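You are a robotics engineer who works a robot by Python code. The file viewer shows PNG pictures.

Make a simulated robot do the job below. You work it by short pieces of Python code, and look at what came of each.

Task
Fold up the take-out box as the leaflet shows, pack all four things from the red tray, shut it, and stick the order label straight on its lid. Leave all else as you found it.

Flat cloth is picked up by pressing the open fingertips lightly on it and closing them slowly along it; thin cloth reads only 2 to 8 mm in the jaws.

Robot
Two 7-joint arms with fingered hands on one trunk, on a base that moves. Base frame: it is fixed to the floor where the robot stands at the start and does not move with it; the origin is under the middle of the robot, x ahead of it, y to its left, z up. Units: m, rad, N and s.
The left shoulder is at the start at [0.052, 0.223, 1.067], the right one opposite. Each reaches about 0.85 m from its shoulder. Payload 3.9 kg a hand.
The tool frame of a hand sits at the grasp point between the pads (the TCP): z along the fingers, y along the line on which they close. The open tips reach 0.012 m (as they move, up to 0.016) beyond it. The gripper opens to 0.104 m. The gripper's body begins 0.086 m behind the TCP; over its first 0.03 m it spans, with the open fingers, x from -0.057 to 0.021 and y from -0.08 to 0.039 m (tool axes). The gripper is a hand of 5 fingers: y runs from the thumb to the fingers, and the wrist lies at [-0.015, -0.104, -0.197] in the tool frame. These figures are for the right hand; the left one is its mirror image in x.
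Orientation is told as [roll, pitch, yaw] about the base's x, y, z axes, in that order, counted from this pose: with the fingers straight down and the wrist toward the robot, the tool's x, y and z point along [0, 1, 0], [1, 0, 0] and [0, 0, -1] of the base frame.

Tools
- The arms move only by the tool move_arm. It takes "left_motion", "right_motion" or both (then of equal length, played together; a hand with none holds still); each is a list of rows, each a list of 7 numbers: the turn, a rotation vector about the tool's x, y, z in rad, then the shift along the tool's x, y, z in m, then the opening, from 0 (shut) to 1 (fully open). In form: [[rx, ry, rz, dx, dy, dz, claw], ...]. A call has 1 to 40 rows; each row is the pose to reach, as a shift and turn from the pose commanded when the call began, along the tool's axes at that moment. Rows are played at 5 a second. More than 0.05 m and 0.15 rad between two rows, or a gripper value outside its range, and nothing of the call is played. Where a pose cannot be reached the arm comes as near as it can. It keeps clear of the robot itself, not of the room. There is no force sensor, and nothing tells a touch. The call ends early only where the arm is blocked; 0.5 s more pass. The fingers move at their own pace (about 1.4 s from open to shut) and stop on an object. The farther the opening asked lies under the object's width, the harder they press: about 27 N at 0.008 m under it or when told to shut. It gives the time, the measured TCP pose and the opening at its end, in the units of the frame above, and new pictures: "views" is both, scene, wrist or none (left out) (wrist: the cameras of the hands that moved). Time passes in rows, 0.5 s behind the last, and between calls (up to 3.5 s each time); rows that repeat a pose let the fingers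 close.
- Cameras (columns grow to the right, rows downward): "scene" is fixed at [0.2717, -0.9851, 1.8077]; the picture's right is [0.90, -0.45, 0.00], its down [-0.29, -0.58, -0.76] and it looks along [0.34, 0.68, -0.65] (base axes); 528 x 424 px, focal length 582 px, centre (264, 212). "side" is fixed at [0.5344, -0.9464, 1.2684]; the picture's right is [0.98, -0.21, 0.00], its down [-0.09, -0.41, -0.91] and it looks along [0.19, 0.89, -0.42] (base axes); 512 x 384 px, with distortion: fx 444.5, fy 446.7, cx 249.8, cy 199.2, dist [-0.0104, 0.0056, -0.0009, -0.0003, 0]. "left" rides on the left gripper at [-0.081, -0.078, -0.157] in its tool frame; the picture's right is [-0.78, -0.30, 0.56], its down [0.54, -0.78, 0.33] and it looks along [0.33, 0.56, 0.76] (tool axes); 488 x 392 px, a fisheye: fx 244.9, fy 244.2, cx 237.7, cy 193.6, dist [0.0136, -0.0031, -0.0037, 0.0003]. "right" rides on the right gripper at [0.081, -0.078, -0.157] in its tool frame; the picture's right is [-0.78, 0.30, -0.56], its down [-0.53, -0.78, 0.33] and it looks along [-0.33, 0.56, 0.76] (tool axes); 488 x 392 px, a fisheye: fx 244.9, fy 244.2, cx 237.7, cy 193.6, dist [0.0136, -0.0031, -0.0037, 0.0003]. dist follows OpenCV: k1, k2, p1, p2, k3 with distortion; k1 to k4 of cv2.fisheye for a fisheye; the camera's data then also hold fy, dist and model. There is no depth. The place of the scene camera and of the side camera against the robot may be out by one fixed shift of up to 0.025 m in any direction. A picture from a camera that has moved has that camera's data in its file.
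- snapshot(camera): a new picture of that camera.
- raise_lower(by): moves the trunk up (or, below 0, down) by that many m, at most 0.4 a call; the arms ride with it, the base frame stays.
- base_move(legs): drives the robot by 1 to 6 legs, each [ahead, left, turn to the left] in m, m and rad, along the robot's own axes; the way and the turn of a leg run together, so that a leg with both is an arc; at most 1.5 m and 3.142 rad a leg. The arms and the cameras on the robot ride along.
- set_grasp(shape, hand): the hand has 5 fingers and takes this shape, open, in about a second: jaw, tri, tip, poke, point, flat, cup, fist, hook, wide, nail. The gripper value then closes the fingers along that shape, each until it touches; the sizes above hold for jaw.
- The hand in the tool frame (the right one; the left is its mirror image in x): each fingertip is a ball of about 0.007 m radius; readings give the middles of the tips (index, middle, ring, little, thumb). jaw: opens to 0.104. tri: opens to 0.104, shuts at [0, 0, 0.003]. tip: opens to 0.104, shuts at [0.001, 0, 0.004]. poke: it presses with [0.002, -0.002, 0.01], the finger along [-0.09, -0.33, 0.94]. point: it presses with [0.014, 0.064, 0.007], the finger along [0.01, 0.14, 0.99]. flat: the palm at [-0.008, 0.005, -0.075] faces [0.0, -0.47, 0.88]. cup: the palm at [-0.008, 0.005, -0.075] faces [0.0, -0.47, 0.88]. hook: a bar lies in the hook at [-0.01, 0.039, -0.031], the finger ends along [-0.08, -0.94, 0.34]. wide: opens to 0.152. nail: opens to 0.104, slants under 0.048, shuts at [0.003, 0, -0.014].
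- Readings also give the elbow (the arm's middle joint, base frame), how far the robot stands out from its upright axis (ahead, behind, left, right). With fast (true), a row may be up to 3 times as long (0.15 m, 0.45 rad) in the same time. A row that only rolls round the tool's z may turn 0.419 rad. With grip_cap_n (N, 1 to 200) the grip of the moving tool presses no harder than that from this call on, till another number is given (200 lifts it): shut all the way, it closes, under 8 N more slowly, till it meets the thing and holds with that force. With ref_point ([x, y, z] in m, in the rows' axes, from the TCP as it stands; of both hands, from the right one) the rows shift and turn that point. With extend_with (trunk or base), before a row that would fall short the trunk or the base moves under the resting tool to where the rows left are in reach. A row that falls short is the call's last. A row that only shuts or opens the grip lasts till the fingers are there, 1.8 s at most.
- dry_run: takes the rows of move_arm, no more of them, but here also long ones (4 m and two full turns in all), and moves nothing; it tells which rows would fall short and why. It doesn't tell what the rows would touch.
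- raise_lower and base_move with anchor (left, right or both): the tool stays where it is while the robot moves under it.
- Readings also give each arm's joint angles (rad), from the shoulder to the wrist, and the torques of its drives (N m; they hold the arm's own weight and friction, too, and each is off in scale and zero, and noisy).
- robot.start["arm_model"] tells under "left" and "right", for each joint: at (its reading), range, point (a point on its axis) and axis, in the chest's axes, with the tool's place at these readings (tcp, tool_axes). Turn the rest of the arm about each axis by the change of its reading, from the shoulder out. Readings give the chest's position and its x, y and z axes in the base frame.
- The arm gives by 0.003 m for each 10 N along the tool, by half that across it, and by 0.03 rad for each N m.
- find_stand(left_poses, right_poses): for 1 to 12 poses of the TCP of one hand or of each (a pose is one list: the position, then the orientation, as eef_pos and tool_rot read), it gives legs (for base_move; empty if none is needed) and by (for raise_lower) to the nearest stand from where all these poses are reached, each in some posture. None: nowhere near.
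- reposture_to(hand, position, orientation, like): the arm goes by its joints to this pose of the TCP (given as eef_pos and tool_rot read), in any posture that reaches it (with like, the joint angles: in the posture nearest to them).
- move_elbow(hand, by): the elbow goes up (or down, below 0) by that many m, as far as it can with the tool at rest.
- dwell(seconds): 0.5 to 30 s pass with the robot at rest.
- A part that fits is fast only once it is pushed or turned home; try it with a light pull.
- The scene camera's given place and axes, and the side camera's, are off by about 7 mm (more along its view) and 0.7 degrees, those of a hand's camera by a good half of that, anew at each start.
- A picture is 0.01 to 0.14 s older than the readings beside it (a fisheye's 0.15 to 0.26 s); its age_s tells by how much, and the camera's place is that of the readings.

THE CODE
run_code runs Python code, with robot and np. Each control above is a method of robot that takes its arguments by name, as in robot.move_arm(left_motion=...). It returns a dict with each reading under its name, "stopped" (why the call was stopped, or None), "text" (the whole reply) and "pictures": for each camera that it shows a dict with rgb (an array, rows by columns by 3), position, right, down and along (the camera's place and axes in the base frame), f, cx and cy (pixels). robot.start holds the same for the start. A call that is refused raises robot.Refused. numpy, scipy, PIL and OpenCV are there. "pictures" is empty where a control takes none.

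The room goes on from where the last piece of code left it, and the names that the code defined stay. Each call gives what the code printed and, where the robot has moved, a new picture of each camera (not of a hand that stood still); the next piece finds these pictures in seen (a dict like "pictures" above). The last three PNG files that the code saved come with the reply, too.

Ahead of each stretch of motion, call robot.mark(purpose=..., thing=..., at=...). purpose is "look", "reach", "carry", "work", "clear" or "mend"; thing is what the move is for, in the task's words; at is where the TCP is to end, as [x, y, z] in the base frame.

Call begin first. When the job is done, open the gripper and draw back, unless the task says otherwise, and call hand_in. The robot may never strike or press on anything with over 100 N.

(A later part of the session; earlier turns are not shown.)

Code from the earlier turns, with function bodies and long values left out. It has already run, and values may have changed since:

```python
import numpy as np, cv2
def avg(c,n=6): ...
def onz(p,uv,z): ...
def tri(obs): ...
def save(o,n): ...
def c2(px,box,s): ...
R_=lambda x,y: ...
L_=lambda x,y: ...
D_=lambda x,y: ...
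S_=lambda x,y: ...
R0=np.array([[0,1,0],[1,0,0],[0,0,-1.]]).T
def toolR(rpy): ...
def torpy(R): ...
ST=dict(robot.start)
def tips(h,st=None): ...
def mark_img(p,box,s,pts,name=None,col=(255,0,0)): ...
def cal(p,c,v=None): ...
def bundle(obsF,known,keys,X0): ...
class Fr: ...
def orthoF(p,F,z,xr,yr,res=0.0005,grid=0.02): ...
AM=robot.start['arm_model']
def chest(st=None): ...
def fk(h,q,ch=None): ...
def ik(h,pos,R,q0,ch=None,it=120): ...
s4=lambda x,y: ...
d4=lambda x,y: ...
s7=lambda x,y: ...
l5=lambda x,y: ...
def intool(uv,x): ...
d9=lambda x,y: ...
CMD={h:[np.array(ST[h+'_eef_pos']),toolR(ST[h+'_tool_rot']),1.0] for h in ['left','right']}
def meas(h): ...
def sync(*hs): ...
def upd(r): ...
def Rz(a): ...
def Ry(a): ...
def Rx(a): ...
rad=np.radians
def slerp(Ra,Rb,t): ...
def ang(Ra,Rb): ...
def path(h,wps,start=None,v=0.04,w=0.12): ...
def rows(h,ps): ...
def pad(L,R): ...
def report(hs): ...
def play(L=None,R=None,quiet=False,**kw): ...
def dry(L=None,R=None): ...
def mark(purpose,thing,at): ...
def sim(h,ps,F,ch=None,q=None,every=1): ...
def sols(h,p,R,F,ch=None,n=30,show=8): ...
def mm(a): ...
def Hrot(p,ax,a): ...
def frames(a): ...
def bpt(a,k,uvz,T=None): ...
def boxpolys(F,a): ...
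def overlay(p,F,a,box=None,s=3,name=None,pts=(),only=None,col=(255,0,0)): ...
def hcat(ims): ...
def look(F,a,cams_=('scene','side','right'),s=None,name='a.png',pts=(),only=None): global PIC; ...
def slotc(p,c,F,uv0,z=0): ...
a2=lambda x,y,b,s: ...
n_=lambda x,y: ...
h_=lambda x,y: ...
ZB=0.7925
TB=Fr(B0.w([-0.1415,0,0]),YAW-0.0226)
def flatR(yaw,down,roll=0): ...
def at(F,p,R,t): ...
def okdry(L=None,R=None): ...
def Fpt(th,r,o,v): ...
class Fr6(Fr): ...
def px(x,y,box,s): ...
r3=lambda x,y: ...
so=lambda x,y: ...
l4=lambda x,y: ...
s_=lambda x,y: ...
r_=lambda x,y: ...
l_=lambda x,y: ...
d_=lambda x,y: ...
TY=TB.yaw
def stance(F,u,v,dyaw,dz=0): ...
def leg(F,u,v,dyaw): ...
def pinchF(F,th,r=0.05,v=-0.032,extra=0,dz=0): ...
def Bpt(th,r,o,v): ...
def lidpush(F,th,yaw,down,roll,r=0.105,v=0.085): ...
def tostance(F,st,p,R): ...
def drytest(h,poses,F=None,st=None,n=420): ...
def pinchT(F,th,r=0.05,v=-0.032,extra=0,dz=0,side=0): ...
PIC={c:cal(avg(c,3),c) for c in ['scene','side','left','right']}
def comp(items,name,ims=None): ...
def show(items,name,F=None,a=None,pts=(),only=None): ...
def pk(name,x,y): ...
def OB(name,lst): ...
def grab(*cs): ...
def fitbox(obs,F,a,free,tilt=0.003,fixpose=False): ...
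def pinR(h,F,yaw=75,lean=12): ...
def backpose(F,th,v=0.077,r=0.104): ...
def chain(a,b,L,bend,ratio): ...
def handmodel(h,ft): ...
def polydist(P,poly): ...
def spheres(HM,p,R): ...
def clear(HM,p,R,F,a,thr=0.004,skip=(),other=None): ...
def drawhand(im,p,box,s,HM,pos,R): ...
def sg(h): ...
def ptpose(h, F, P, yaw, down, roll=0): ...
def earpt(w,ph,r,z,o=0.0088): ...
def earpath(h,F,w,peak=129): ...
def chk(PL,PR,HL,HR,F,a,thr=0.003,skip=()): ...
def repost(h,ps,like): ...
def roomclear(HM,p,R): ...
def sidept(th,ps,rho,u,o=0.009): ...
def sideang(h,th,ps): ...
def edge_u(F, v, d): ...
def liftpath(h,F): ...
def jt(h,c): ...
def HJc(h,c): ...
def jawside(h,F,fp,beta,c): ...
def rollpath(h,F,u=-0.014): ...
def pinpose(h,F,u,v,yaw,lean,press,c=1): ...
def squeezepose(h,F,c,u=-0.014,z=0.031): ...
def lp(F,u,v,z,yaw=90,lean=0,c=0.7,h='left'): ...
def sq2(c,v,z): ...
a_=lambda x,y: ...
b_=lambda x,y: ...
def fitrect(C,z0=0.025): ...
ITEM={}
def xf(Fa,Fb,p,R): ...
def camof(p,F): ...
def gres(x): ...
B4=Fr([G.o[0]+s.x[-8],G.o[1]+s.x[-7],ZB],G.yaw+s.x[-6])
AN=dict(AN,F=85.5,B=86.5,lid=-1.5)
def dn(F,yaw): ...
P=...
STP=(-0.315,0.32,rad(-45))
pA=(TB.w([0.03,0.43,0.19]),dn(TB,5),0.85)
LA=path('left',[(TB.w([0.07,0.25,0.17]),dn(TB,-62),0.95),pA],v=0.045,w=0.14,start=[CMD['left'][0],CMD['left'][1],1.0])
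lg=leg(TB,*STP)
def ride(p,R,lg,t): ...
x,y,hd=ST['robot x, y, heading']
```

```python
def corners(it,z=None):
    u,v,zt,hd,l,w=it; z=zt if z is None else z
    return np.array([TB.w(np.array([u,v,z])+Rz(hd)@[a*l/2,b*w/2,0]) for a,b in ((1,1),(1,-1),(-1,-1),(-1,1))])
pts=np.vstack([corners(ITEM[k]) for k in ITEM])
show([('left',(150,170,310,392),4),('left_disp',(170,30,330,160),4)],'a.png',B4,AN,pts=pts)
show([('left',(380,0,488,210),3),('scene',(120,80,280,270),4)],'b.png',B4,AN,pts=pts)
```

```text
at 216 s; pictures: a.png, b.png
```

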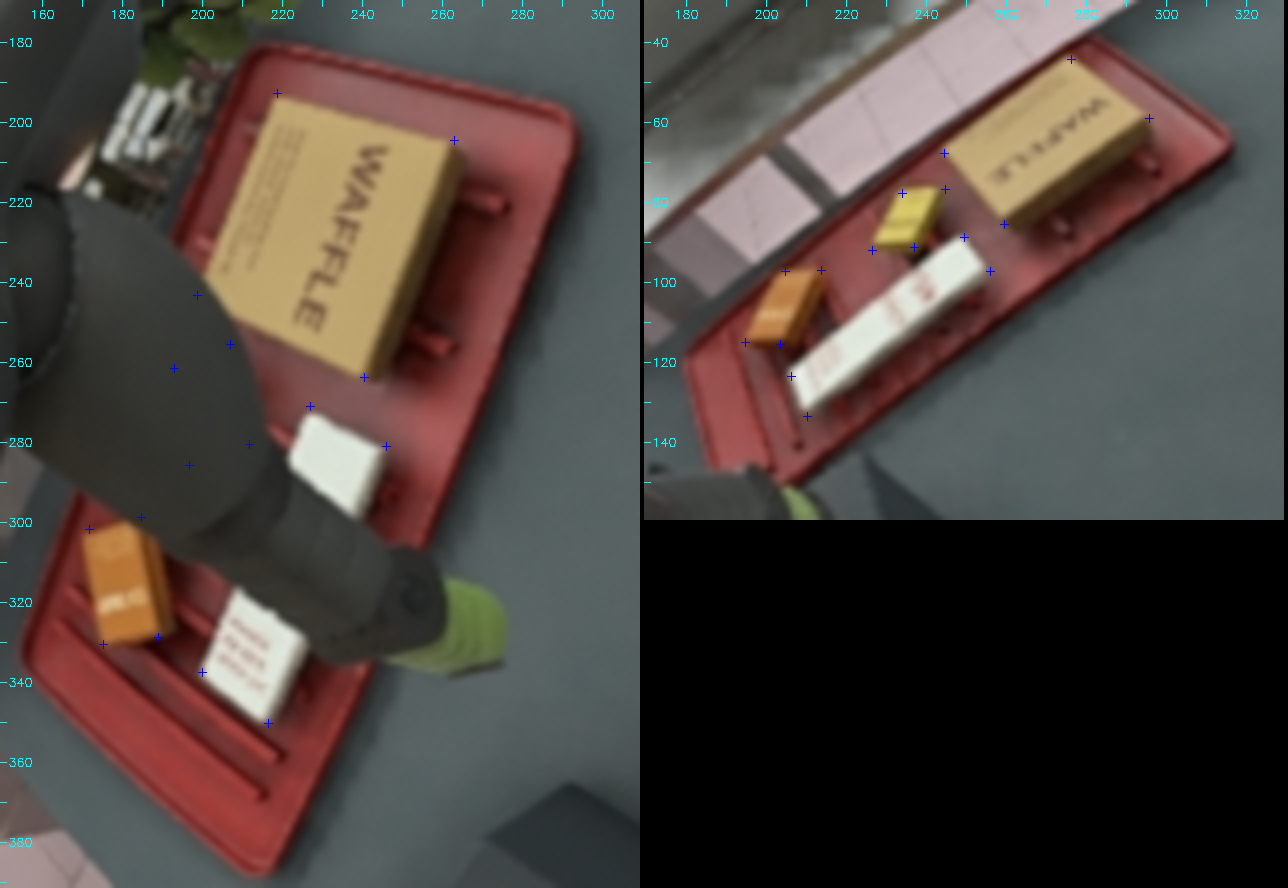

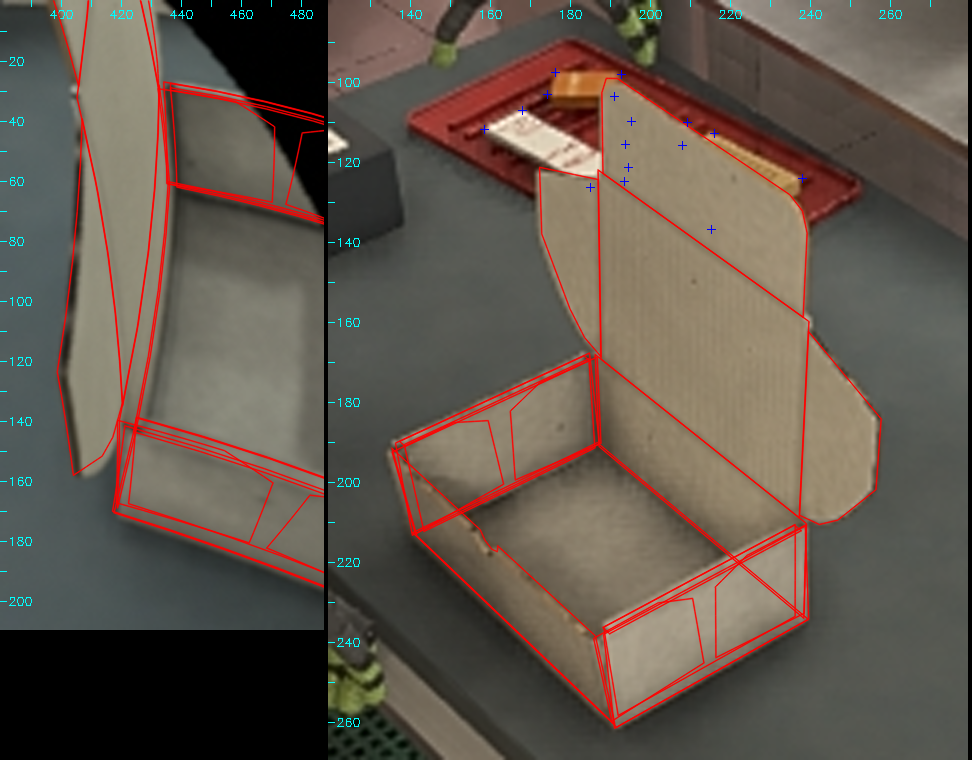

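```python
show([('left',(195,180,300,290),7),('left_disp',(240,35,320,100),8)],'a.png')
```

```text
at 216 s; pictures: a.png
```

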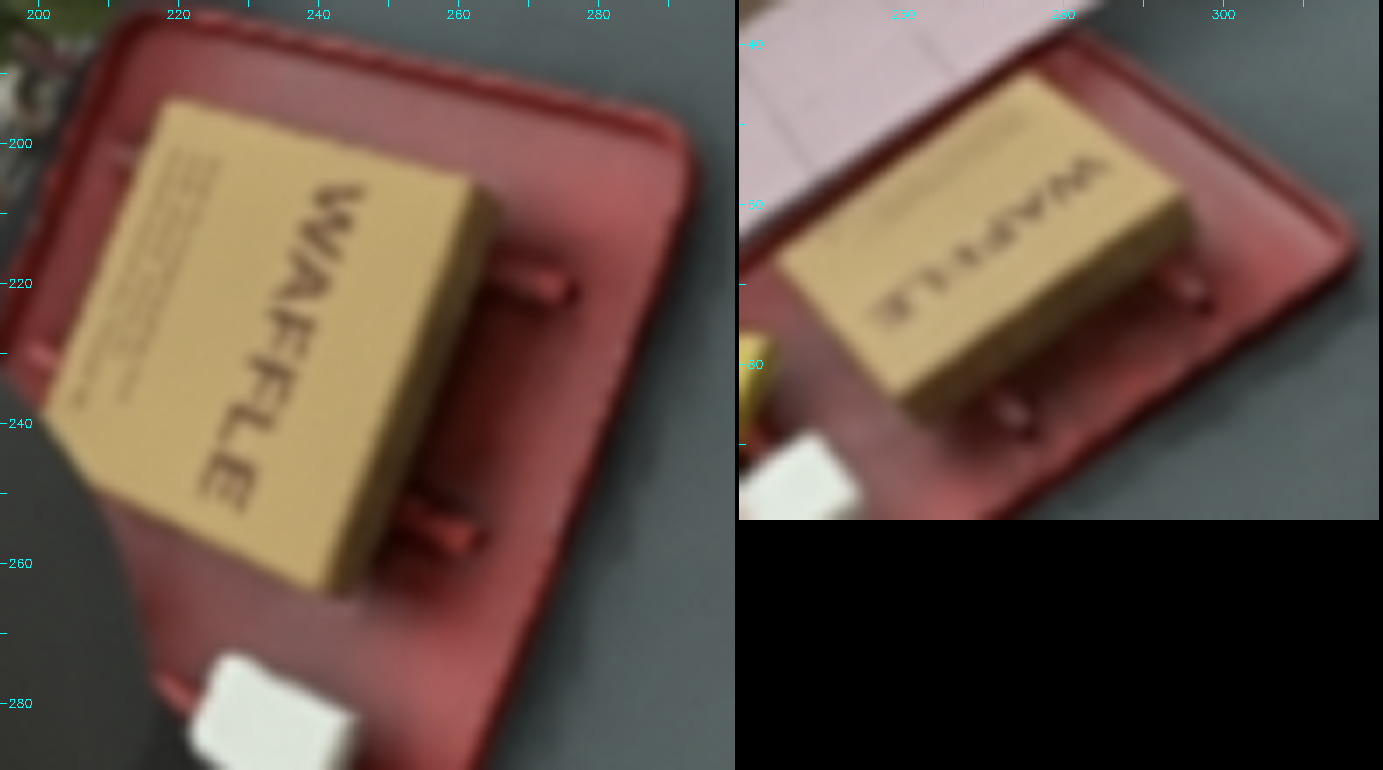

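```python
for nm,a,b in [('FR top',(166,98),(1027,68)),('NR top',(474,177),(1184,190)),('NR bot',(500,203),(1196,226)),('NL top',(321,594),(897,398)),('NL bot',(352,597),(922,427)),('rib1 end',(562,287),(1200,292)),('rib2 end',(468,538),(1023,418)),('white FR',(230,650),(814,432)),('white NR',(352,712),(858,487))]:
    X,r=tri([pk('a.png',*a),pk('a.png',*b)]); print(nm,TB.l(X).round(4),r)
print(TB.l(corners(ITEM['waffle'])).round(4))
print(TB.l(corners(ITEM['white'])).round(4))
```

```text
FR top [0.5035 0.2967 0.0331] [array([ 0.2, -0.4]), array([-0.3,  0.2])]
NR top [0.4118 0.2859 0.0275] [array([ 0.1, -0.2]), array([-0.1,  0.1])]
NR bot [0.4095 0.2882 0.0168] [array([ 0. , -0.1]), array([-0.1,  0.1])]
NL top [0.3976 0.3833 0.0312] [array([ 0.3, -0.3]), array([-0.3,  0.1])]
NL bot [0.3984 0.383  0.0177] [array([ 0.2, -0.3]), array([-0.3,  0.1])]
rib1 end [0.3866 0.2996 0.0144] [array([ 0.2, -0.4]), array([-0.3,  0.2])]
rib2 end [0.3795 0.3584 0.016 ] [array([ 0.3, -0.4]), array([-0.3,  0.1])]
white FR [0.4193 0.409  0.0217] [array([-0.1,  0. ]), array([ 0.1, -0. ])]
white NR [0.3804 0.404  0.0262] [array([-0.1,  0.1]), array([ 0.1, -0. ])]
[[0.5117 0.2952 0.0239]
 [0.4127 0.2851 0.0239]
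 [0.4026 0.3844 0.0239]
 [0.5016 0.3945 0.0239]]
[[0.4242 0.4089 0.0167]
 [0.3839 0.4049 0.0167]
 [0.371  0.5353 0.0167]
 [0.4113 0.5392 0.0167]]
at 216 s; pictures: none, as the robot has not moved
```

```python
PIC['l1']=PIC['left']
pre=(TB.w([0.455,0.333,0.085]),dn(TB,6.5),0.85)
L=path('left',[(TB.w([0.41,0.334,0.14]),dn(TB,-8),0.85),pre],v=0.04,w=0.13)
print(len(L)); sim('left',L,TB,every=3)
if okdry(L):
    play(L); grab('left'); PIC['l2']=PIC['left']
    show([('left',(0,0,488,392),2)],'a.png',B4,AN,pts=pts)
```

```text
6
0 e0.000 [ 0.41  1.34 -0.22  1.85  1.05 -1.23  0.6 ] tcp [0.338 0.334 0.175] wr [0.256 0.4   0.372] el [0.105 0.657 0.313]
3 e0.000 [ 0.65  1.09 -0.37  1.58  0.7  -1.4   0.8 ] tcp [0.41  0.334 0.14 ] wr [0.309 0.363 0.337] el [0.126 0.593 0.261]
5 e0.000 [ 0.74  0.92 -0.45  1.3   0.49 -1.37  0.94] tcp [0.455 0.333 0.085] wr [0.35  0.336 0.282] el [0.133 0.543 0.236]
left pos [0.8586 0.49   0.8778] err mm [-1.  -0.9  0.3] rot err [ 0.006 -0.003 -0.   ] w 0.1284 q [ 0.73  0.94 -0.46  1.33  0.49 -1.37  0.96]
at 218 s; pictures: scene, left, side, a.png
```

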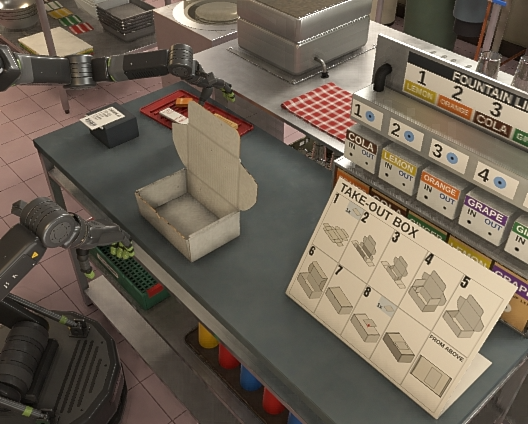

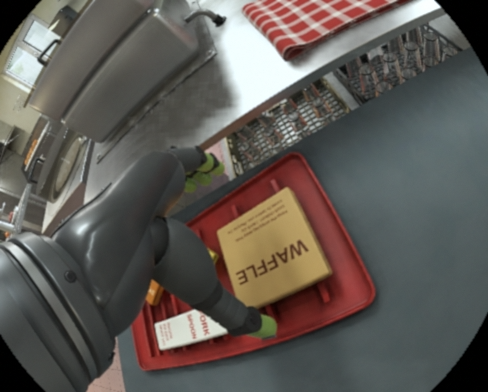

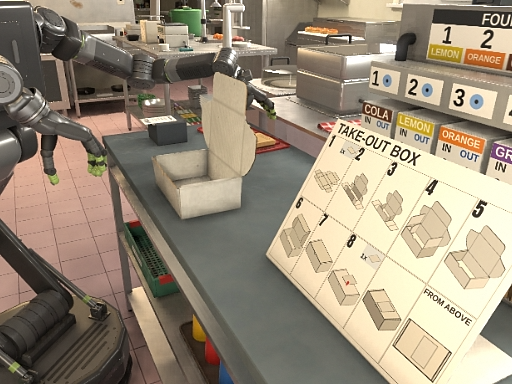

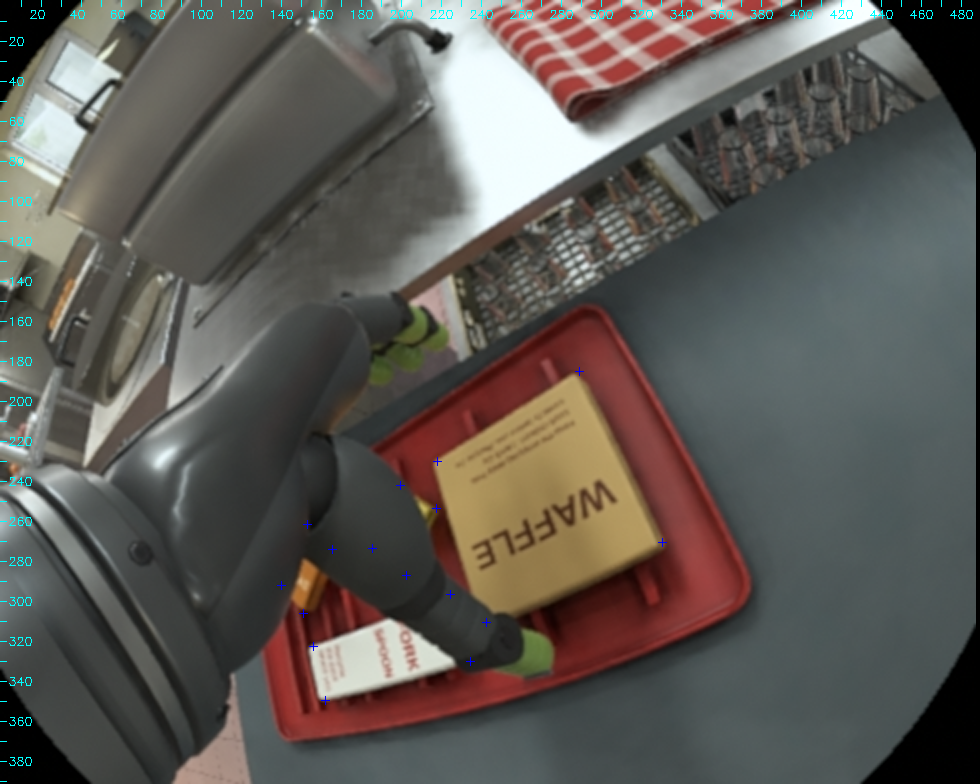

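```python
show([('l2',(205,165,345,320),6)],'b.png')
show([('l2',(130,265,240,365),6),('l1',(155,285,235,375),6)],'c.png')
```

```text
at 218 s; pictures: b.png, c.png
```

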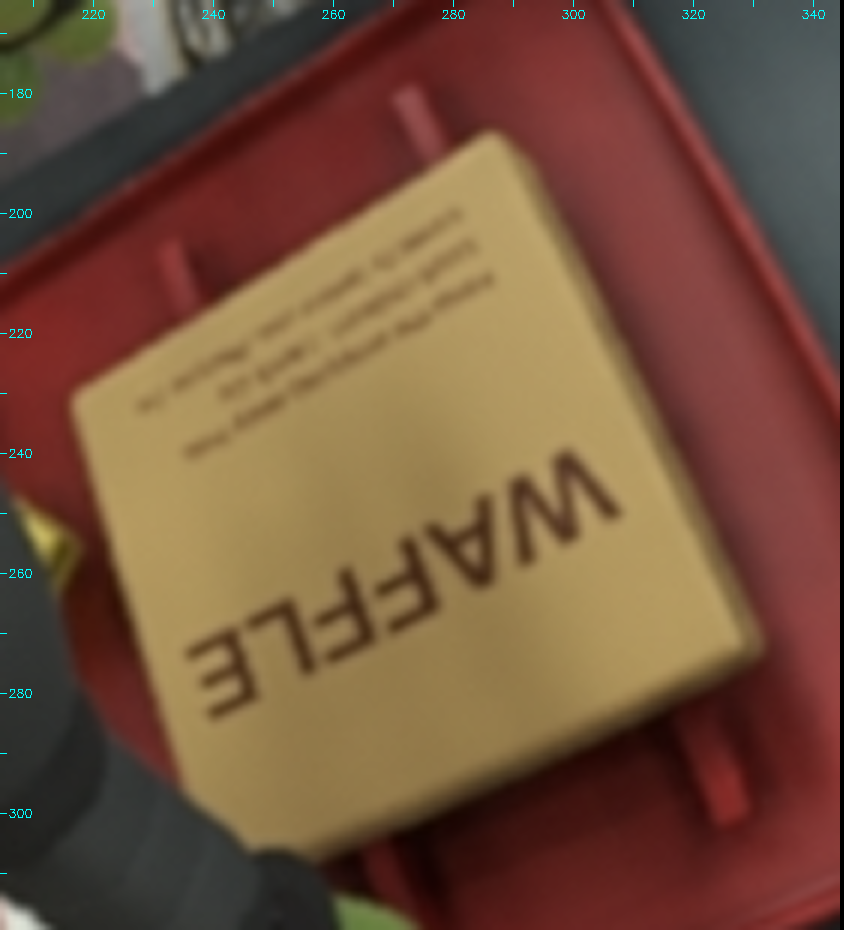

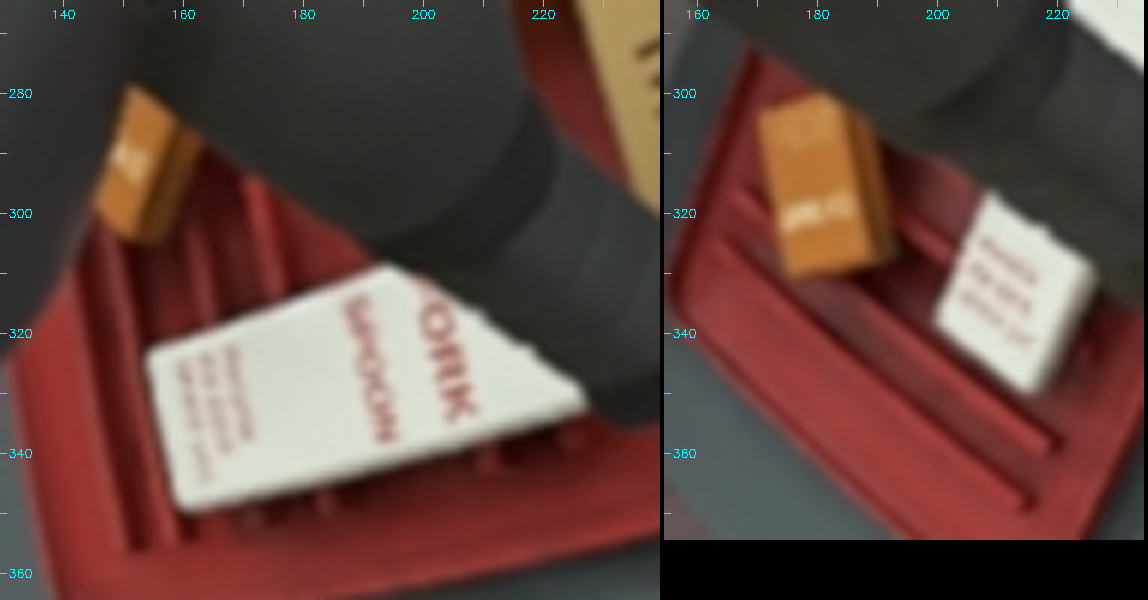

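```python
def T3(nm,*o):
    X,r=tri([pk(*x) for x in o]); print(nm,TB.l(X).round(4),np.round(r,1).tolist()); return X
T3('FR top',('a.png',166,98),('b.png',492,127));T3('FR top3',('a.png',166,98),('b.png',492,127),('a.png',1027,68))
T3('NR top',('a.png',474,177),('b.png',745,640));T3('NR top3',('a.png',474,177),('b.png',745,640),('a.png',1184,190))
T3('FL top',('a.png',772,258),('b.png',68,397))
T3('W letter top',('a.png',364,186),('b.png',622,515))
T3('rib1 end',('a.png',562,287),('b.png',727,820),('a.png',1200,292))
T3('white NL',('c.png',181,512),('c.png',1030,397));T3('white FL',('c.png',144,353),('c.png',934,320))
T3('rib L1',('c.png',173,543),('c.png',1050,443));T3('rib L2',('c.png',133,548),('c.png',1025,500))
for z in (0.024,0.03): print(z,[TB.l(onz(*pk('b.png',*q),ZB+z)).round(4) for q in [(492,127),(745,640),(68,397)]])
```

```text
FR top [0.3821 0.2418 0.2453] [[154.9, 144.9], [-48.9, 7.9]]
Traceback (most recent call last):
  File "code99", line 4, in <module>
    T3('FR top',('a.png',166,98),('b.png',492,127));T3('FR top3',('a.png',166,98),('b.png',492,127),('a.png',1027,68))
                                                    ~~^^^^^^^^^^^^^^^^^^^^^^^^^^^^^^^^^^^^^^^^^^^^^^^^^^^^^^^^^^^^^^^^
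  File "code99", line 3, in T3
    X,r=tri([pk(*x) for x in o]); print(nm,TB.l(X).round(4),np.round(r,1).tolist()); return X
        ~~~^^^^^^^^^^^^^^^^^^^^^
  File "code3", line 35, in tri
    for p,uv in obs:
        ^^^^
TypeError: cannot unpack non-iterable NoneType object
at 218 s; pictures: none, as the robot has not moved
```

```python
show([('l1',(195,180,300,290),7),('left_disp',(240,35,320,100),8)],'a.png')
T3('FR top',('a.png',166,98),('b.png',492,127));T3('FR top3',('a.png',166,98),('b.png',492,127),('a.png',1027,68))
T3('NR top',('a.png',474,177),('b.png',745,640));T3('NR top3',('a.png',474,177),('b.png',745,640),('a.png',1184,190))
T3('FL top',('a.png',772,258),('b.png',68,397))
T3('W letter top',('a.png',364,186),('b.png',622,515))
T3('rib1 end',('a.png',562,287),('b.png',727,820),('a.png',1200,292))
T3('white NL',('c.png',181,512),('c.png',1030,397));T3('white FL',('c.png',144,353),('c.png',934,320))
T3('rib L1',('c.png',173,543),('c.png',1050,443));T3('rib L2',('c.png',133,548),('c.png',1025,500))
for z in (0.024,0.03): print(z,[TB.l(onz(*pk('b.png',*q),ZB+z)).round(4) for q in [(492,127),(745,640),(68,397)]])
import os; os.remove('a.png') if os.path.exists('a.png') else None
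```

```text
FR top [0.5113 0.2973 0.0257] [[-0.2, 0.1], [0.4, 0.1]]
FR top3 [0.5084 0.2964 0.0297] [[-0.3, -0.7], [0.4, 0.6], [-0.3, 0.4]]
NR top [0.4123 0.2864 0.0272] [[-0.2, 0.1], [0.3, 0.1]]
NR top3 [0.4121 0.2861 0.0274] [[-0.1, -0.1], [0.6, 0.1], [-0.3, 0.1]]
FL top [0.4994 0.3944 0.0294] [[-0.0, 0.0], [0.0, 0.0]]
W letter top [0.4373 0.2979 0.0294] [[-0.0, -0.0], [0.0, 0.0]]
rib1 end [0.3877 0.3    0.0136] [[-0.2, -0.3], [1.1, 0.2], [-0.5, 0.3]]
white NL [0.3709 0.5354 0.0203] [[0.2, 0.1], [-0.2, 0.0]]
white FL [0.41   0.5382 0.0216] [[0.6, 0.4], [-0.6, 0.0]]
rib L1 [0.3623 0.5476 0.014 ] [[0.7, 0.4], [-0.7, 0.1]]
rib L2 [0.3612 0.571  0.0101] [[0.3, 0.2], [-0.3, 0.0]]
0.024 [array([0.5126, 0.2981, 0.024 ]), array([0.4129, 0.2873, 0.024 ]), array([0.5024, 0.3983, 0.024 ])]
0.03 [array([0.5091, 0.2965, 0.03  ]), array([0.412, 0.286, 0.03 ]), array([0.4991, 0.3941, 0.03  ])]
at 218 s; pictures: none, as the robot has not moved
```

```python
from scipy.interpolate import PchipInterpolator, CubicSpline
def spath(h,wps,start=None,v=0.045,w=0.14,ease=(True,True)):
    """smooth path through waypoints (pos,R,claw)"""
    W=[tuple(start or CMD[h])]
    for p,R,c in wps: W.append((W[-1][0] if p is None else np.array(p,float),W[-1][1] if R is None else R,W[-1][2] if c is None else c))
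    d=[max(np.linalg.norm(b[0]-a[0])/v,ang(a[1],b[1])/w,0.05) for a,b in zip(W,W[1:])]; s=np.r_[0,np.cumsum(d)]
    Pp=PchipInterpolator(s,np.array([x[0] for x in W])); Cc=PchipInterpolator(s,[x[2] for x in W])
    def Rr(t):
        i=min(np.searchsorted(s,t,side='right')-1,len(d)-1); return slerp(W[i][1],W[i+1][1],(t-s[i])/d[i])
    ts=np.linspace(0,s[-1],300); PP=Pp(ts); RR=[Rr(t) for t in ts]
    e=np.r_[0,np.cumsum([max(np.linalg.norm(PP[i+1]-PP[i])/v,ang(RR[i],RR[i+1])/w,1e-6) for i in range(299)])]
    tot=e[-1]; a=[0.45] if ease[0] and tot>2 else []; b=[0.6,0.25] if ease[1] and tot>2 else []
    m=tot-sum(a)-sum(b); n=int(np.ceil(m-1e-6)); st=np.cumsum(a+[m/n]*n+b)
    tt=np.interp(st,e,ts); tt[-1]=s[-1]
    return [(Pp(t),Rr(t),float(Cc(t))) for t in tt]
def hold(ps,n,c=None): return [(ps[0],ps[1],ps[2] if c is None else c)]*n
def withobj(HM,half,ctr=(0,0,0)):
    S=[np.r_[np.array(ctr)+[a*half[0],b*half[1],c*half[2]],0.0] for a in(-1,0,1) for b in(-1,0,1) for c in(-1,1)]
    return np.vstack([HM[0],S]),HM[1]+['obj']*len(S)
Rw=dn(TB,6.2); gw=(TB.w([0.4556,0.3405,0.0225])-Rw[:,0]*0.005,Rw,0.80)
Lg=path('left',[(gw[0]+[0,0,0.015],Rw,0.82,0.03),(gw[0],Rw,0.80,0.015)])+hold(gw,1,0.57)+hold(gw,1,0.57)
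pw=(B4.w([0.001,0.015,0.0115]),dn(B4,-90),0.57)
Lc=spath('left',[(gw[0]+[0,0,0.035],Rw,0.57),(TB.w([0.37,0.345,0.105]),dn(TB,-12),None),(TB.w([0.23,0.345,0.125]),dn(TB,-42),None),(TB.w([0.125,0.26,0.13]),dn(TB,-70),None),(B4.w([-0.008,0.10,0.13]),dn(B4,-88),None),(B4.w([0.0,0.017,0.095]),dn(B4,-90),None),(B4.w([0.001,0.015,0.05]),dn(B4,-90),None),pw],start=(gw[0],Rw,0.57))
HW=withobj(HJc('left',1.0),(0.049,0.049,0.008),(0.005,0,0.0025))
print(len(Lc))
for i,(p,R,c) in enumerate(Lc): print(i,TB.l(p).round(3),clear(HW,p,R,B4,AN,thr=0.022),roomclear(HW,p,R)[1])
q=sim('left',Lc,TB,every=3)
```

```text
19
0 [0.456 0.336 0.043] {} 0.168
1 [0.443 0.337 0.076] {} 0.158
2 [0.404 0.342 0.095] {} 0.126
3 [0.363 0.346 0.107] {} 0.097
4 [0.324 0.348 0.114] {} 0.077
5 [0.285 0.35  0.12 ] {} 0.067
6 [0.249 0.348 0.123] {} 0.069
7 [0.216 0.341 0.126] {} 0.076
8 [0.18  0.323 0.128] {} 0.094
9 [0.147 0.296 0.129] {} 0.121
10 [0.126 0.264 0.13 ] {} 0.156
11 [0.121 0.221 0.13 ] {} 0.199
12 [0.123 0.176 0.13 ] {} 0.241
13 [0.125 0.132 0.13 ] {} 0.284
14 [0.128 0.089 0.12 ] {} 0.325
15 [0.131 0.055 0.094] {} 0.346
16 [0.132 0.053 0.05 ] {'B:obj': 21, 'lid:palm': 21} 0.325
17 [0.132 0.053 0.023] {'base:indexT': 13, 'base:middleT': 12, 'base:ringT': 16, 'base:thumbT': 13, 'base:obj': 12, 'B:obj': 20, 'lid:littleP': 20, 'lid:palm': 18, 'table:middleT': 15} 0.313
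18 [0.132 0.053 0.011] {'base:indexM': 20, 'base:indexT': 1, 'base:middleM': 20, 'base:middleT': 1, 'base:ringT': 4, 'base:thumbT': 1, 'base:obj': 1, 'B:littleP': 21, 'B:obj': 19, 'lid:littleP': 19, 'lid:palm': 17, 'table:middleT': 3} 0.308
0 e0.000 [ 0.68  0.9  -0.47  1.25  0.47 -1.26  0.96] tcp [0.456 0.336 0.043] wr [0.351 0.339 0.24 ] el [0.127 0.543 0.225]
3 e0.000 [ 0.37  1.23 -0.31  1.78  0.77 -1.25  0.9 ] tcp [0.363 0.346 0.107] wr [0.265 0.385 0.304] el [0.105 0.641 0.279]
6 e0.000 [ 0.03  1.85 -0.41  2.16  0.93 -0.64  1.1 ] tcp [0.249 0.348 0.123] wr [0.175 0.424 0.321] el [0.086 0.674 0.465]
9 e0.000 [-0.1   1.84 -0.24  2.38  0.94 -0.61  0.89] tcp [0.147 0.296 0.129] wr [0.11  0.395 0.327] el [0.094 0.666 0.461]
12 e0.000 [-0.79  2.26  0.41  2.16  1.13 -0.32  0.77] tcp [0.123 0.176 0.13 ] wr [0.126 0.282 0.327] el [0.145 0.519 0.514]
15 e0.004 [-1.13  2.55  0.69  1.75  1.61 -0.26  0.31] tcp [0.131 0.055 0.094] wr [0.15  0.16  0.293] el [0.159 0.401 0.476]
16 e0.061 [-1.13  2.55  0.61  1.71  1.38 -0.14  0.54] tcp [0.132 0.053 0.05 ] wr [0.173 0.173 0.277] el [0.16  0.402 0.475]
17 e0.096 [-1.13  2.55  0.56  1.68  0.94 -0.09  0.99] tcp [0.132 0.053 0.023] wr [0.185 0.181 0.27 ] el [0.16  0.403 0.474]
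18 e0.111 [-1.13  2.55  0.55  1.67  0.61 -0.08  1.32] tcp [0.132 0.053 0.011] wr [0.189 0.184 0.267] el [0.16  0.403 0.474]
at 218 s; pictures: none, as the robot has not moved
```

```python
Lc=spath('left',[(gw[0]+[0,0,0.035],Rw,0.57),(TB.w([0.385,0.345,0.10]),dn(TB,-20),None),(TB.w([0.26,0.338,0.118]),dn(TB,-58),None),(TB.w([0.145,0.275,0.12]),dn(TB,-86),None),(B4.w([-0.003,0.12,0.12]),dn(B4,-90),None),(B4.w([0.0,0.017,0.095]),dn(B4,-90),None),(B4.w([0.001,0.015,0.05]),dn(B4,-90),None),pw],start=(gw[0],Rw,0.57))
print(len(Lc))
for i,(p,R,c) in enumerate(Lc[:-3]): print(i,TB.l(p).round(3),clear(HW,p,R,B4,AN,thr=0.025),roomclear(HW,p,R)[1])
q=sim('left',Lc,TB,every=3)
r=robot.dry_run(left_motion=rows('left',Lg+Lc)); print(r['text'][:1500])
```

```text
21
0 [0.456 0.336 0.043] {} 0.168
1 [0.451 0.336 0.071] {} 0.165
2 [0.429 0.34  0.086] {} 0.148
3 [0.401 0.343 0.096] {} 0.127
4 [0.376 0.346 0.102] {} 0.111
5 [0.351 0.347 0.108] {} 0.099
6 [0.325 0.346 0.112] {} 0.088
7 [0.299 0.344 0.115] {} 0.081
8 [0.271 0.34  0.118] {} 0.078
9 [0.24  0.333 0.119] {} 0.083
10 [0.199 0.32  0.119] {} 0.099
11 [0.163 0.3   0.12 ] {'flL:littleM': 24, 'flL:littleT': 24} 0.12
12 [0.144 0.271 0.12 ] {'flL:littleP': 19, 'flL:littleM': 19, 'flL:littleT': 20} 0.147
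13 [0.137 0.227 0.12 ] {'flL:obj': 23} 0.189
14 [0.132 0.182 0.12 ] {} 0.233
15 [0.13  0.138 0.119] {} 0.277
16 [0.129 0.093 0.113] {'SL:thumbT': 24, 'TL:thumbT': 24, 'TL:obj': 24, 'IL:thumbT': 24, 'IL:obj': 24} 0.319
17 [0.131 0.055 0.094] {} 0.346
0 e0.000 [ 0.68  0.9  -0.47  1.25  0.47 -1.26  0.96] tcp [0.456 0.336 0.043] wr [0.351 0.339 0.24 ] el [0.127 0.543 0.225]
3 e0.000 [ 0.49  1.15 -0.36  1.6   0.77 -1.19  0.74] tcp [0.401 0.343 0.096] wr [0.304 0.385 0.293] el [0.113 0.619 0.264]
6 e0.000 [ 0.13  1.48 -0.25  1.85  1.13 -0.86  0.53] tcp [0.325 0.346 0.112] wr [0.254 0.423 0.309] el [0.095 0.678 0.349]
9 e0.000 [ 0.02  1.82 -0.4   2.05  1.48 -0.45  0.2 ] tcp [0.24  0.333 0.119] wr [0.205 0.433 0.316] el [0.088 0.676 0.455]
12 e0.000 [ 0.1   1.36 -0.18  2.21  1.39 -0.96 -0.09] tcp [0.144 0.271 0.12 ] wr [0.152 0.376 0.317] el [0.092 0.673 0.312]
15 e0.000 [ 0.67  0.82 -0.56  2.    1.12 -1.33 -0.05] tcp [0.13  0.138 0.119] wr [0.147 0.242 0.316] el [0.12  0.522 0.205]
18 e0.000 [ 0.72  0.57 -0.71  1.69  0.95 -1.22 -0.13] tcp [0.132 0.053 0.05 ] wr [0.15  0.157 0.247] el [0.104 0.447 0.173]
20 e0.000 [ 0.67  0.56 -0.73  1.64  0.92 -1.14 -0.17] tcp [0.132 0.053 0.011] wr [0.149 0.157 0.209] el [0.094 0.451 0.161]
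every row is in reach
left fingertips at the last pose, as now bent (base frame): [[0.629, 0.066, 0.809], [0.646, 0.07, 0.808], [0.662, 0.072, 0.812], [0.678, 0.079, 0.832], [0.602, 0.206, 0.81]]
at 218 s; pictures: scene, side
```

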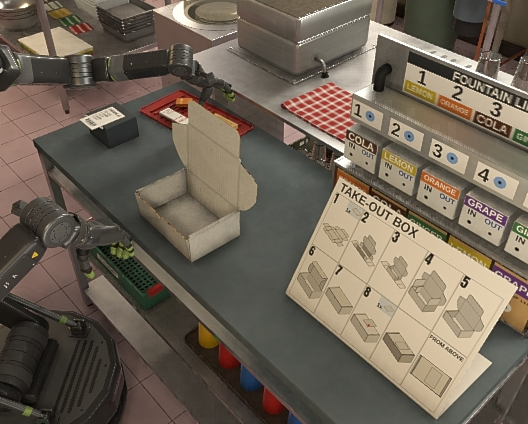

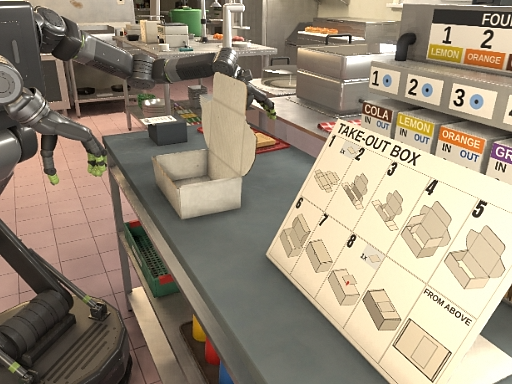

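```python
play(Lg,grip_cap_n=14)
print(ST['left_fingertips'],TB.l(tips('left')).round(4))
grab('left'); show([('left',(100,100,400,392),3)],'a.png')
```

```text
left pos [0.8589 0.4917 0.816 ] err mm [-1.1 -1.9  1. ] rot err [ 0.004 -0.004 -0.003] w 0.0975 q [ 0.66  0.88 -0.47  1.24  0.44 -1.23  0.98]
[[-0.0056, 0.058, 0.0029], [0.011, 0.0563, 0.0044], [0.0266, 0.055, 0.0001], [0.0427, 0.052, -0.0171], [-0.0017, -0.0555, 0.0018]] [[0.5128 0.3345 0.0209]
 [0.5094 0.3508 0.0194]
 [0.5065 0.3662 0.0237]
 [0.5017 0.3818 0.0409]
 [0.3995 0.3264 0.0214]]
at 220 s; pictures: scene, left, side, a.png
```

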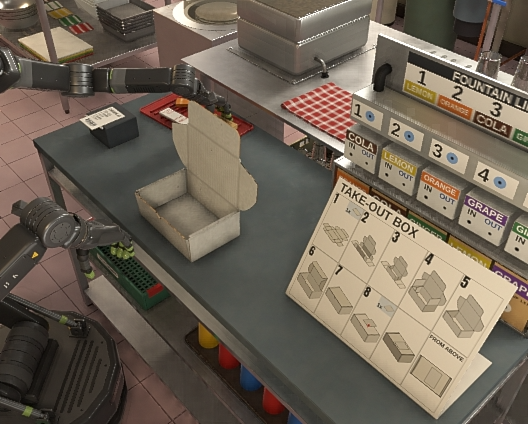

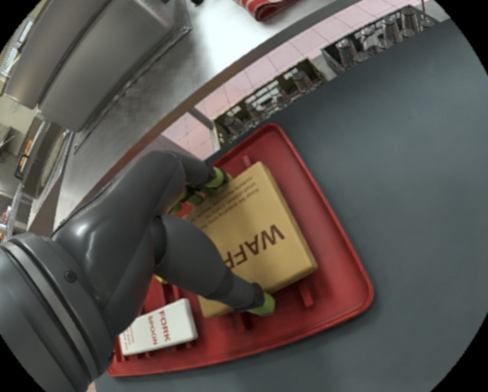

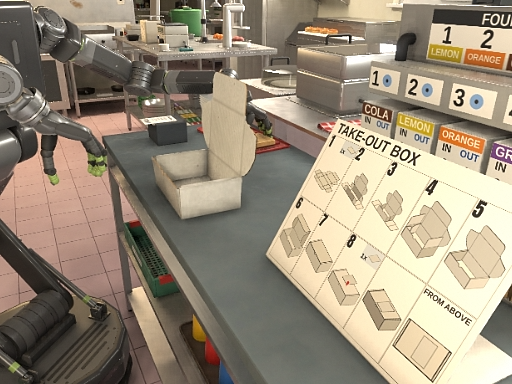

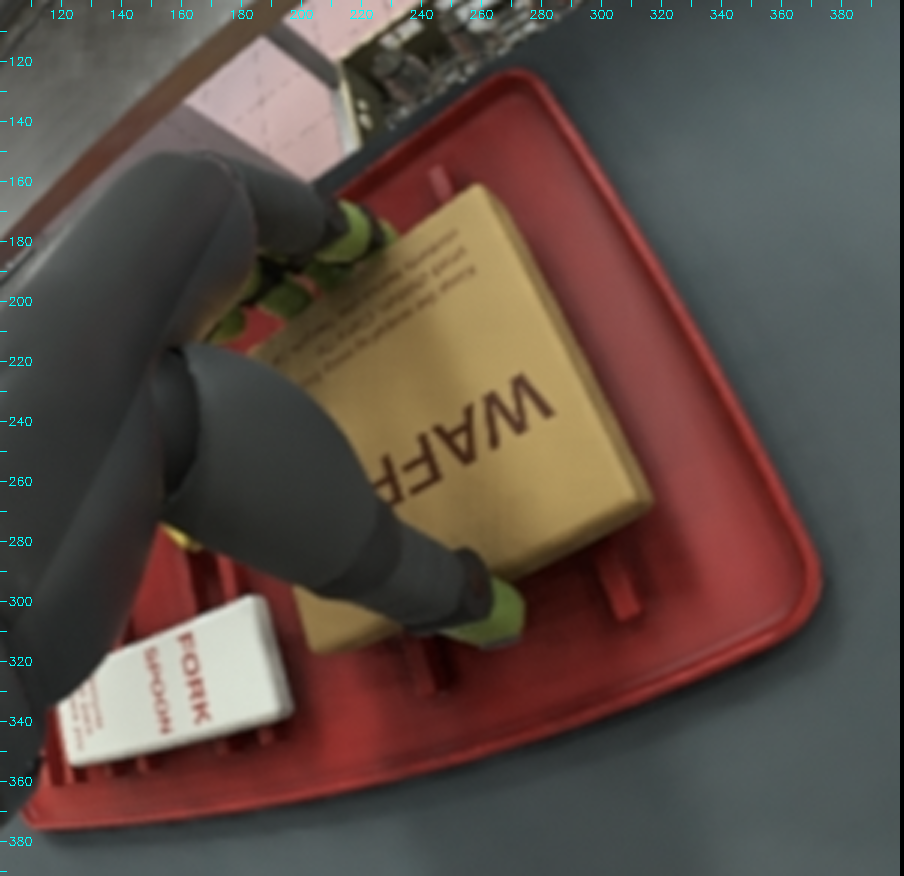

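```python
pm,Rm=meas('left')
C=np.array([onz(*pk('a.png',*q),ZB+0.028) for q in [(479,181),(638,499),(311,652)]])
Ct=(C-pm)@Rm; print(Ct.round(4)); ctr=(Ct[0]+Ct[2])/2
e1=Ct[0]-Ct[1]; e2=Ct[2]-Ct[1]; a1=np.degrees(np.arctan2(e1[0],e1[1])); a2=np.degrees(np.arctan2(-e2[1],e2[0])); print(ctr.round(4),a1,a2,np.linalg.norm(e1),np.linalg.norm(e2))
dy=(a1+a2)/2
Rp=dn(B4,-90-dy); pp=B4.w([0.006,0.015,0.012])-Rp@np.r_[ctr[:2],0]; print(B4.l(pp))
Lc=spath('left',[(gw[0]+[0,0,0.035],Rw,0.57),(TB.w([0.385,0.347,0.10]),dn(TB,-20),None),(TB.w([0.26,0.345,0.118]),dn(TB,-58),None),(TB.w([0.138,0.283,0.122]),dn(TB,-86),None),(B4.w([-0.004,0.12,0.122]),Rp,None),(pp+[0,0,0.088]+B4.R@[0,0.003,0],Rp,None),(pp+[0,0,0.04],Rp,None)])
print(len(Lc),[clear(HW,p,R,B4,AN,thr=0.02) for p,R,c in Lc if clear(HW,p,R,B4,AN,thr=0.02)])
if abs(dy)<10 and okdry(Lc):
    mark('carry','waffle',pp); play(Lc); print(TB.l(np.array(ST['left_elbow'])))
    grab('left'); show([('left',(100,60,440,392),3)],'a.png',B4,AN)
```

```text
[[-0.0443  0.0495 -0.0043]
 [-0.0456 -0.0486 -0.0048]
 [ 0.053  -0.0495 -0.0046]]
[ 0.0044 -0.     -0.0045] 0.7625555275945367 0.554487606727906 0.09804599572380966 0.09852444841452489
[0.00164659 0.01502528 0.012     ]
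21 []
left pos [0.6215 0.1364 0.8455] err mm [ 1.8 -1.2  1. ] rot err [ 0.003 -0.004  0.002] w 0.0974 q [ 0.75  0.58 -0.72  1.7   0.96 -1.23 -0.12]
[0.10894369 0.44615361 0.1767    ]
at 225 s; pictures: scene, left, side, a.png
```

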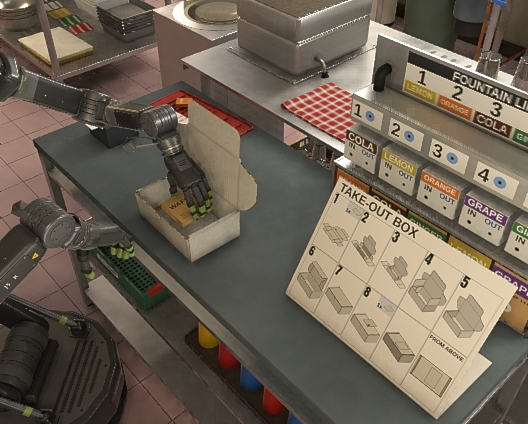

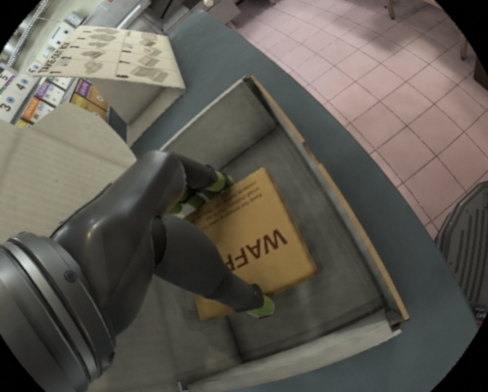

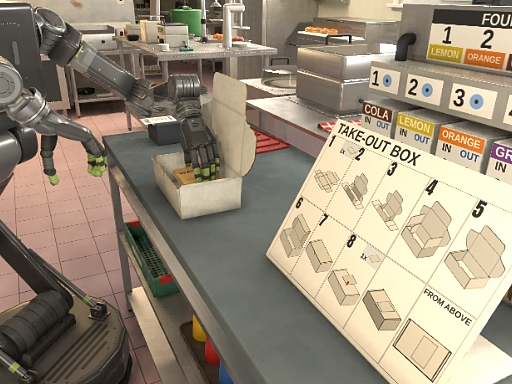

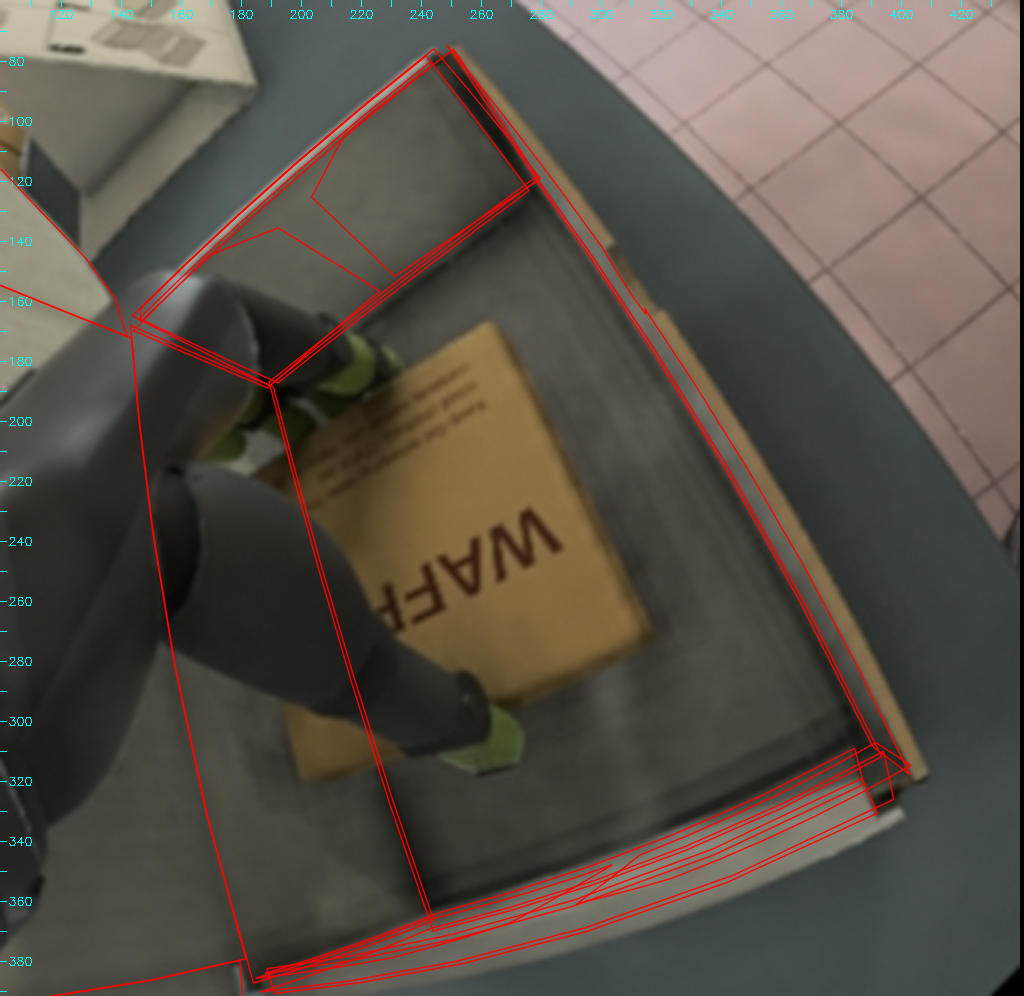

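```python
Ld=path('left',[(pp+[0,0,0.012],Rp,None,0.03),(pp,Rp,None,0.007)]); Ld+=hold(Ld[-1],1,0.745)
play(Ld,quiet=True); report(['left'])
grab('left'); PIC['l_w']=PIC['left']
Ro=dn(TB,-45); preo=(TB.w([0.464,0.528,0.085]),Ro,0.7)
Lr=spath('left',[(pp+[0,0,0.05],Rp,None),(pp+[0,0,0.10]+B4.R@[-0.002,0.008,0],Rp,None),(B4.w([-0.004,0.12,0.125]),Rp,None),(TB.w([0.138,0.283,0.125]),dn(TB,-87),0.7),(TB.w([0.26,0.375,0.125]),dn(TB,-70),None),(TB.w([0.39,0.475,0.115]),dn(TB,-52),None),preo])
HJ1=HJc('left',1.0)
print(len(Lr),[(i,clear(HJ1,p,R,B4,AN,thr=0.018)) for i,(p,R,c) in enumerate(Lr) if clear(HJ1,p,R,B4,AN,thr=0.018)],min(roomclear(HJ1,p,R)[1] for p,R,c in Lr))
sim('left',Lr,TB,every=4)
show([('l_w',(100,60,440,392),3)],'a.png',B4,AN)
```

```text
left pos [0.6197 0.1361 0.8043] err mm [ 0.  -1.5 -0.2] rot err [ 0.003 -0.004  0.002] w 0.1108 q [ 0.69  0.57 -0.74  1.65  0.93 -1.14 -0.16]
19 [] 0.044
0 e0.000 [ 0.71  0.58 -0.73  1.67  0.96 -1.18 -0.16] tcp [0.133 0.053 0.032] wr [0.151 0.156 0.229] el [0.103 0.449 0.169]
4 e0.000 [ 0.66  0.87 -0.54  2.03  1.17 -1.33 -0.06] tcp [0.129 0.149 0.125] wr [0.148 0.253 0.322] el [0.123 0.534 0.211]
8 e0.000 [ 0.08  1.85 -0.44  2.22  1.68 -0.44 -0.17] tcp [0.158 0.313 0.125] wr [0.159 0.418 0.322] el [0.083 0.675 0.464]
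12 e0.000 [ 0.32  1.84 -0.73  1.79  2.13 -0.51 -0.58] tcp [0.301 0.406 0.124] wr [0.269 0.507 0.321] el [0.07  0.692 0.456]
16 e0.000 [ 0.37  1.56 -0.61  1.16  2.09 -0.77 -0.69] tcp [0.435 0.508 0.1  ] wr [0.376 0.595 0.297] el [0.095 0.679 0.372]
18 e0.000 [ 0.48  1.42 -0.55  0.95  1.95 -0.88 -0.74] tcp [0.464 0.528 0.085] wr [0.401 0.612 0.282] el [0.106 0.661 0.333]
at 228 s; pictures: scene, left, side, a.png
```

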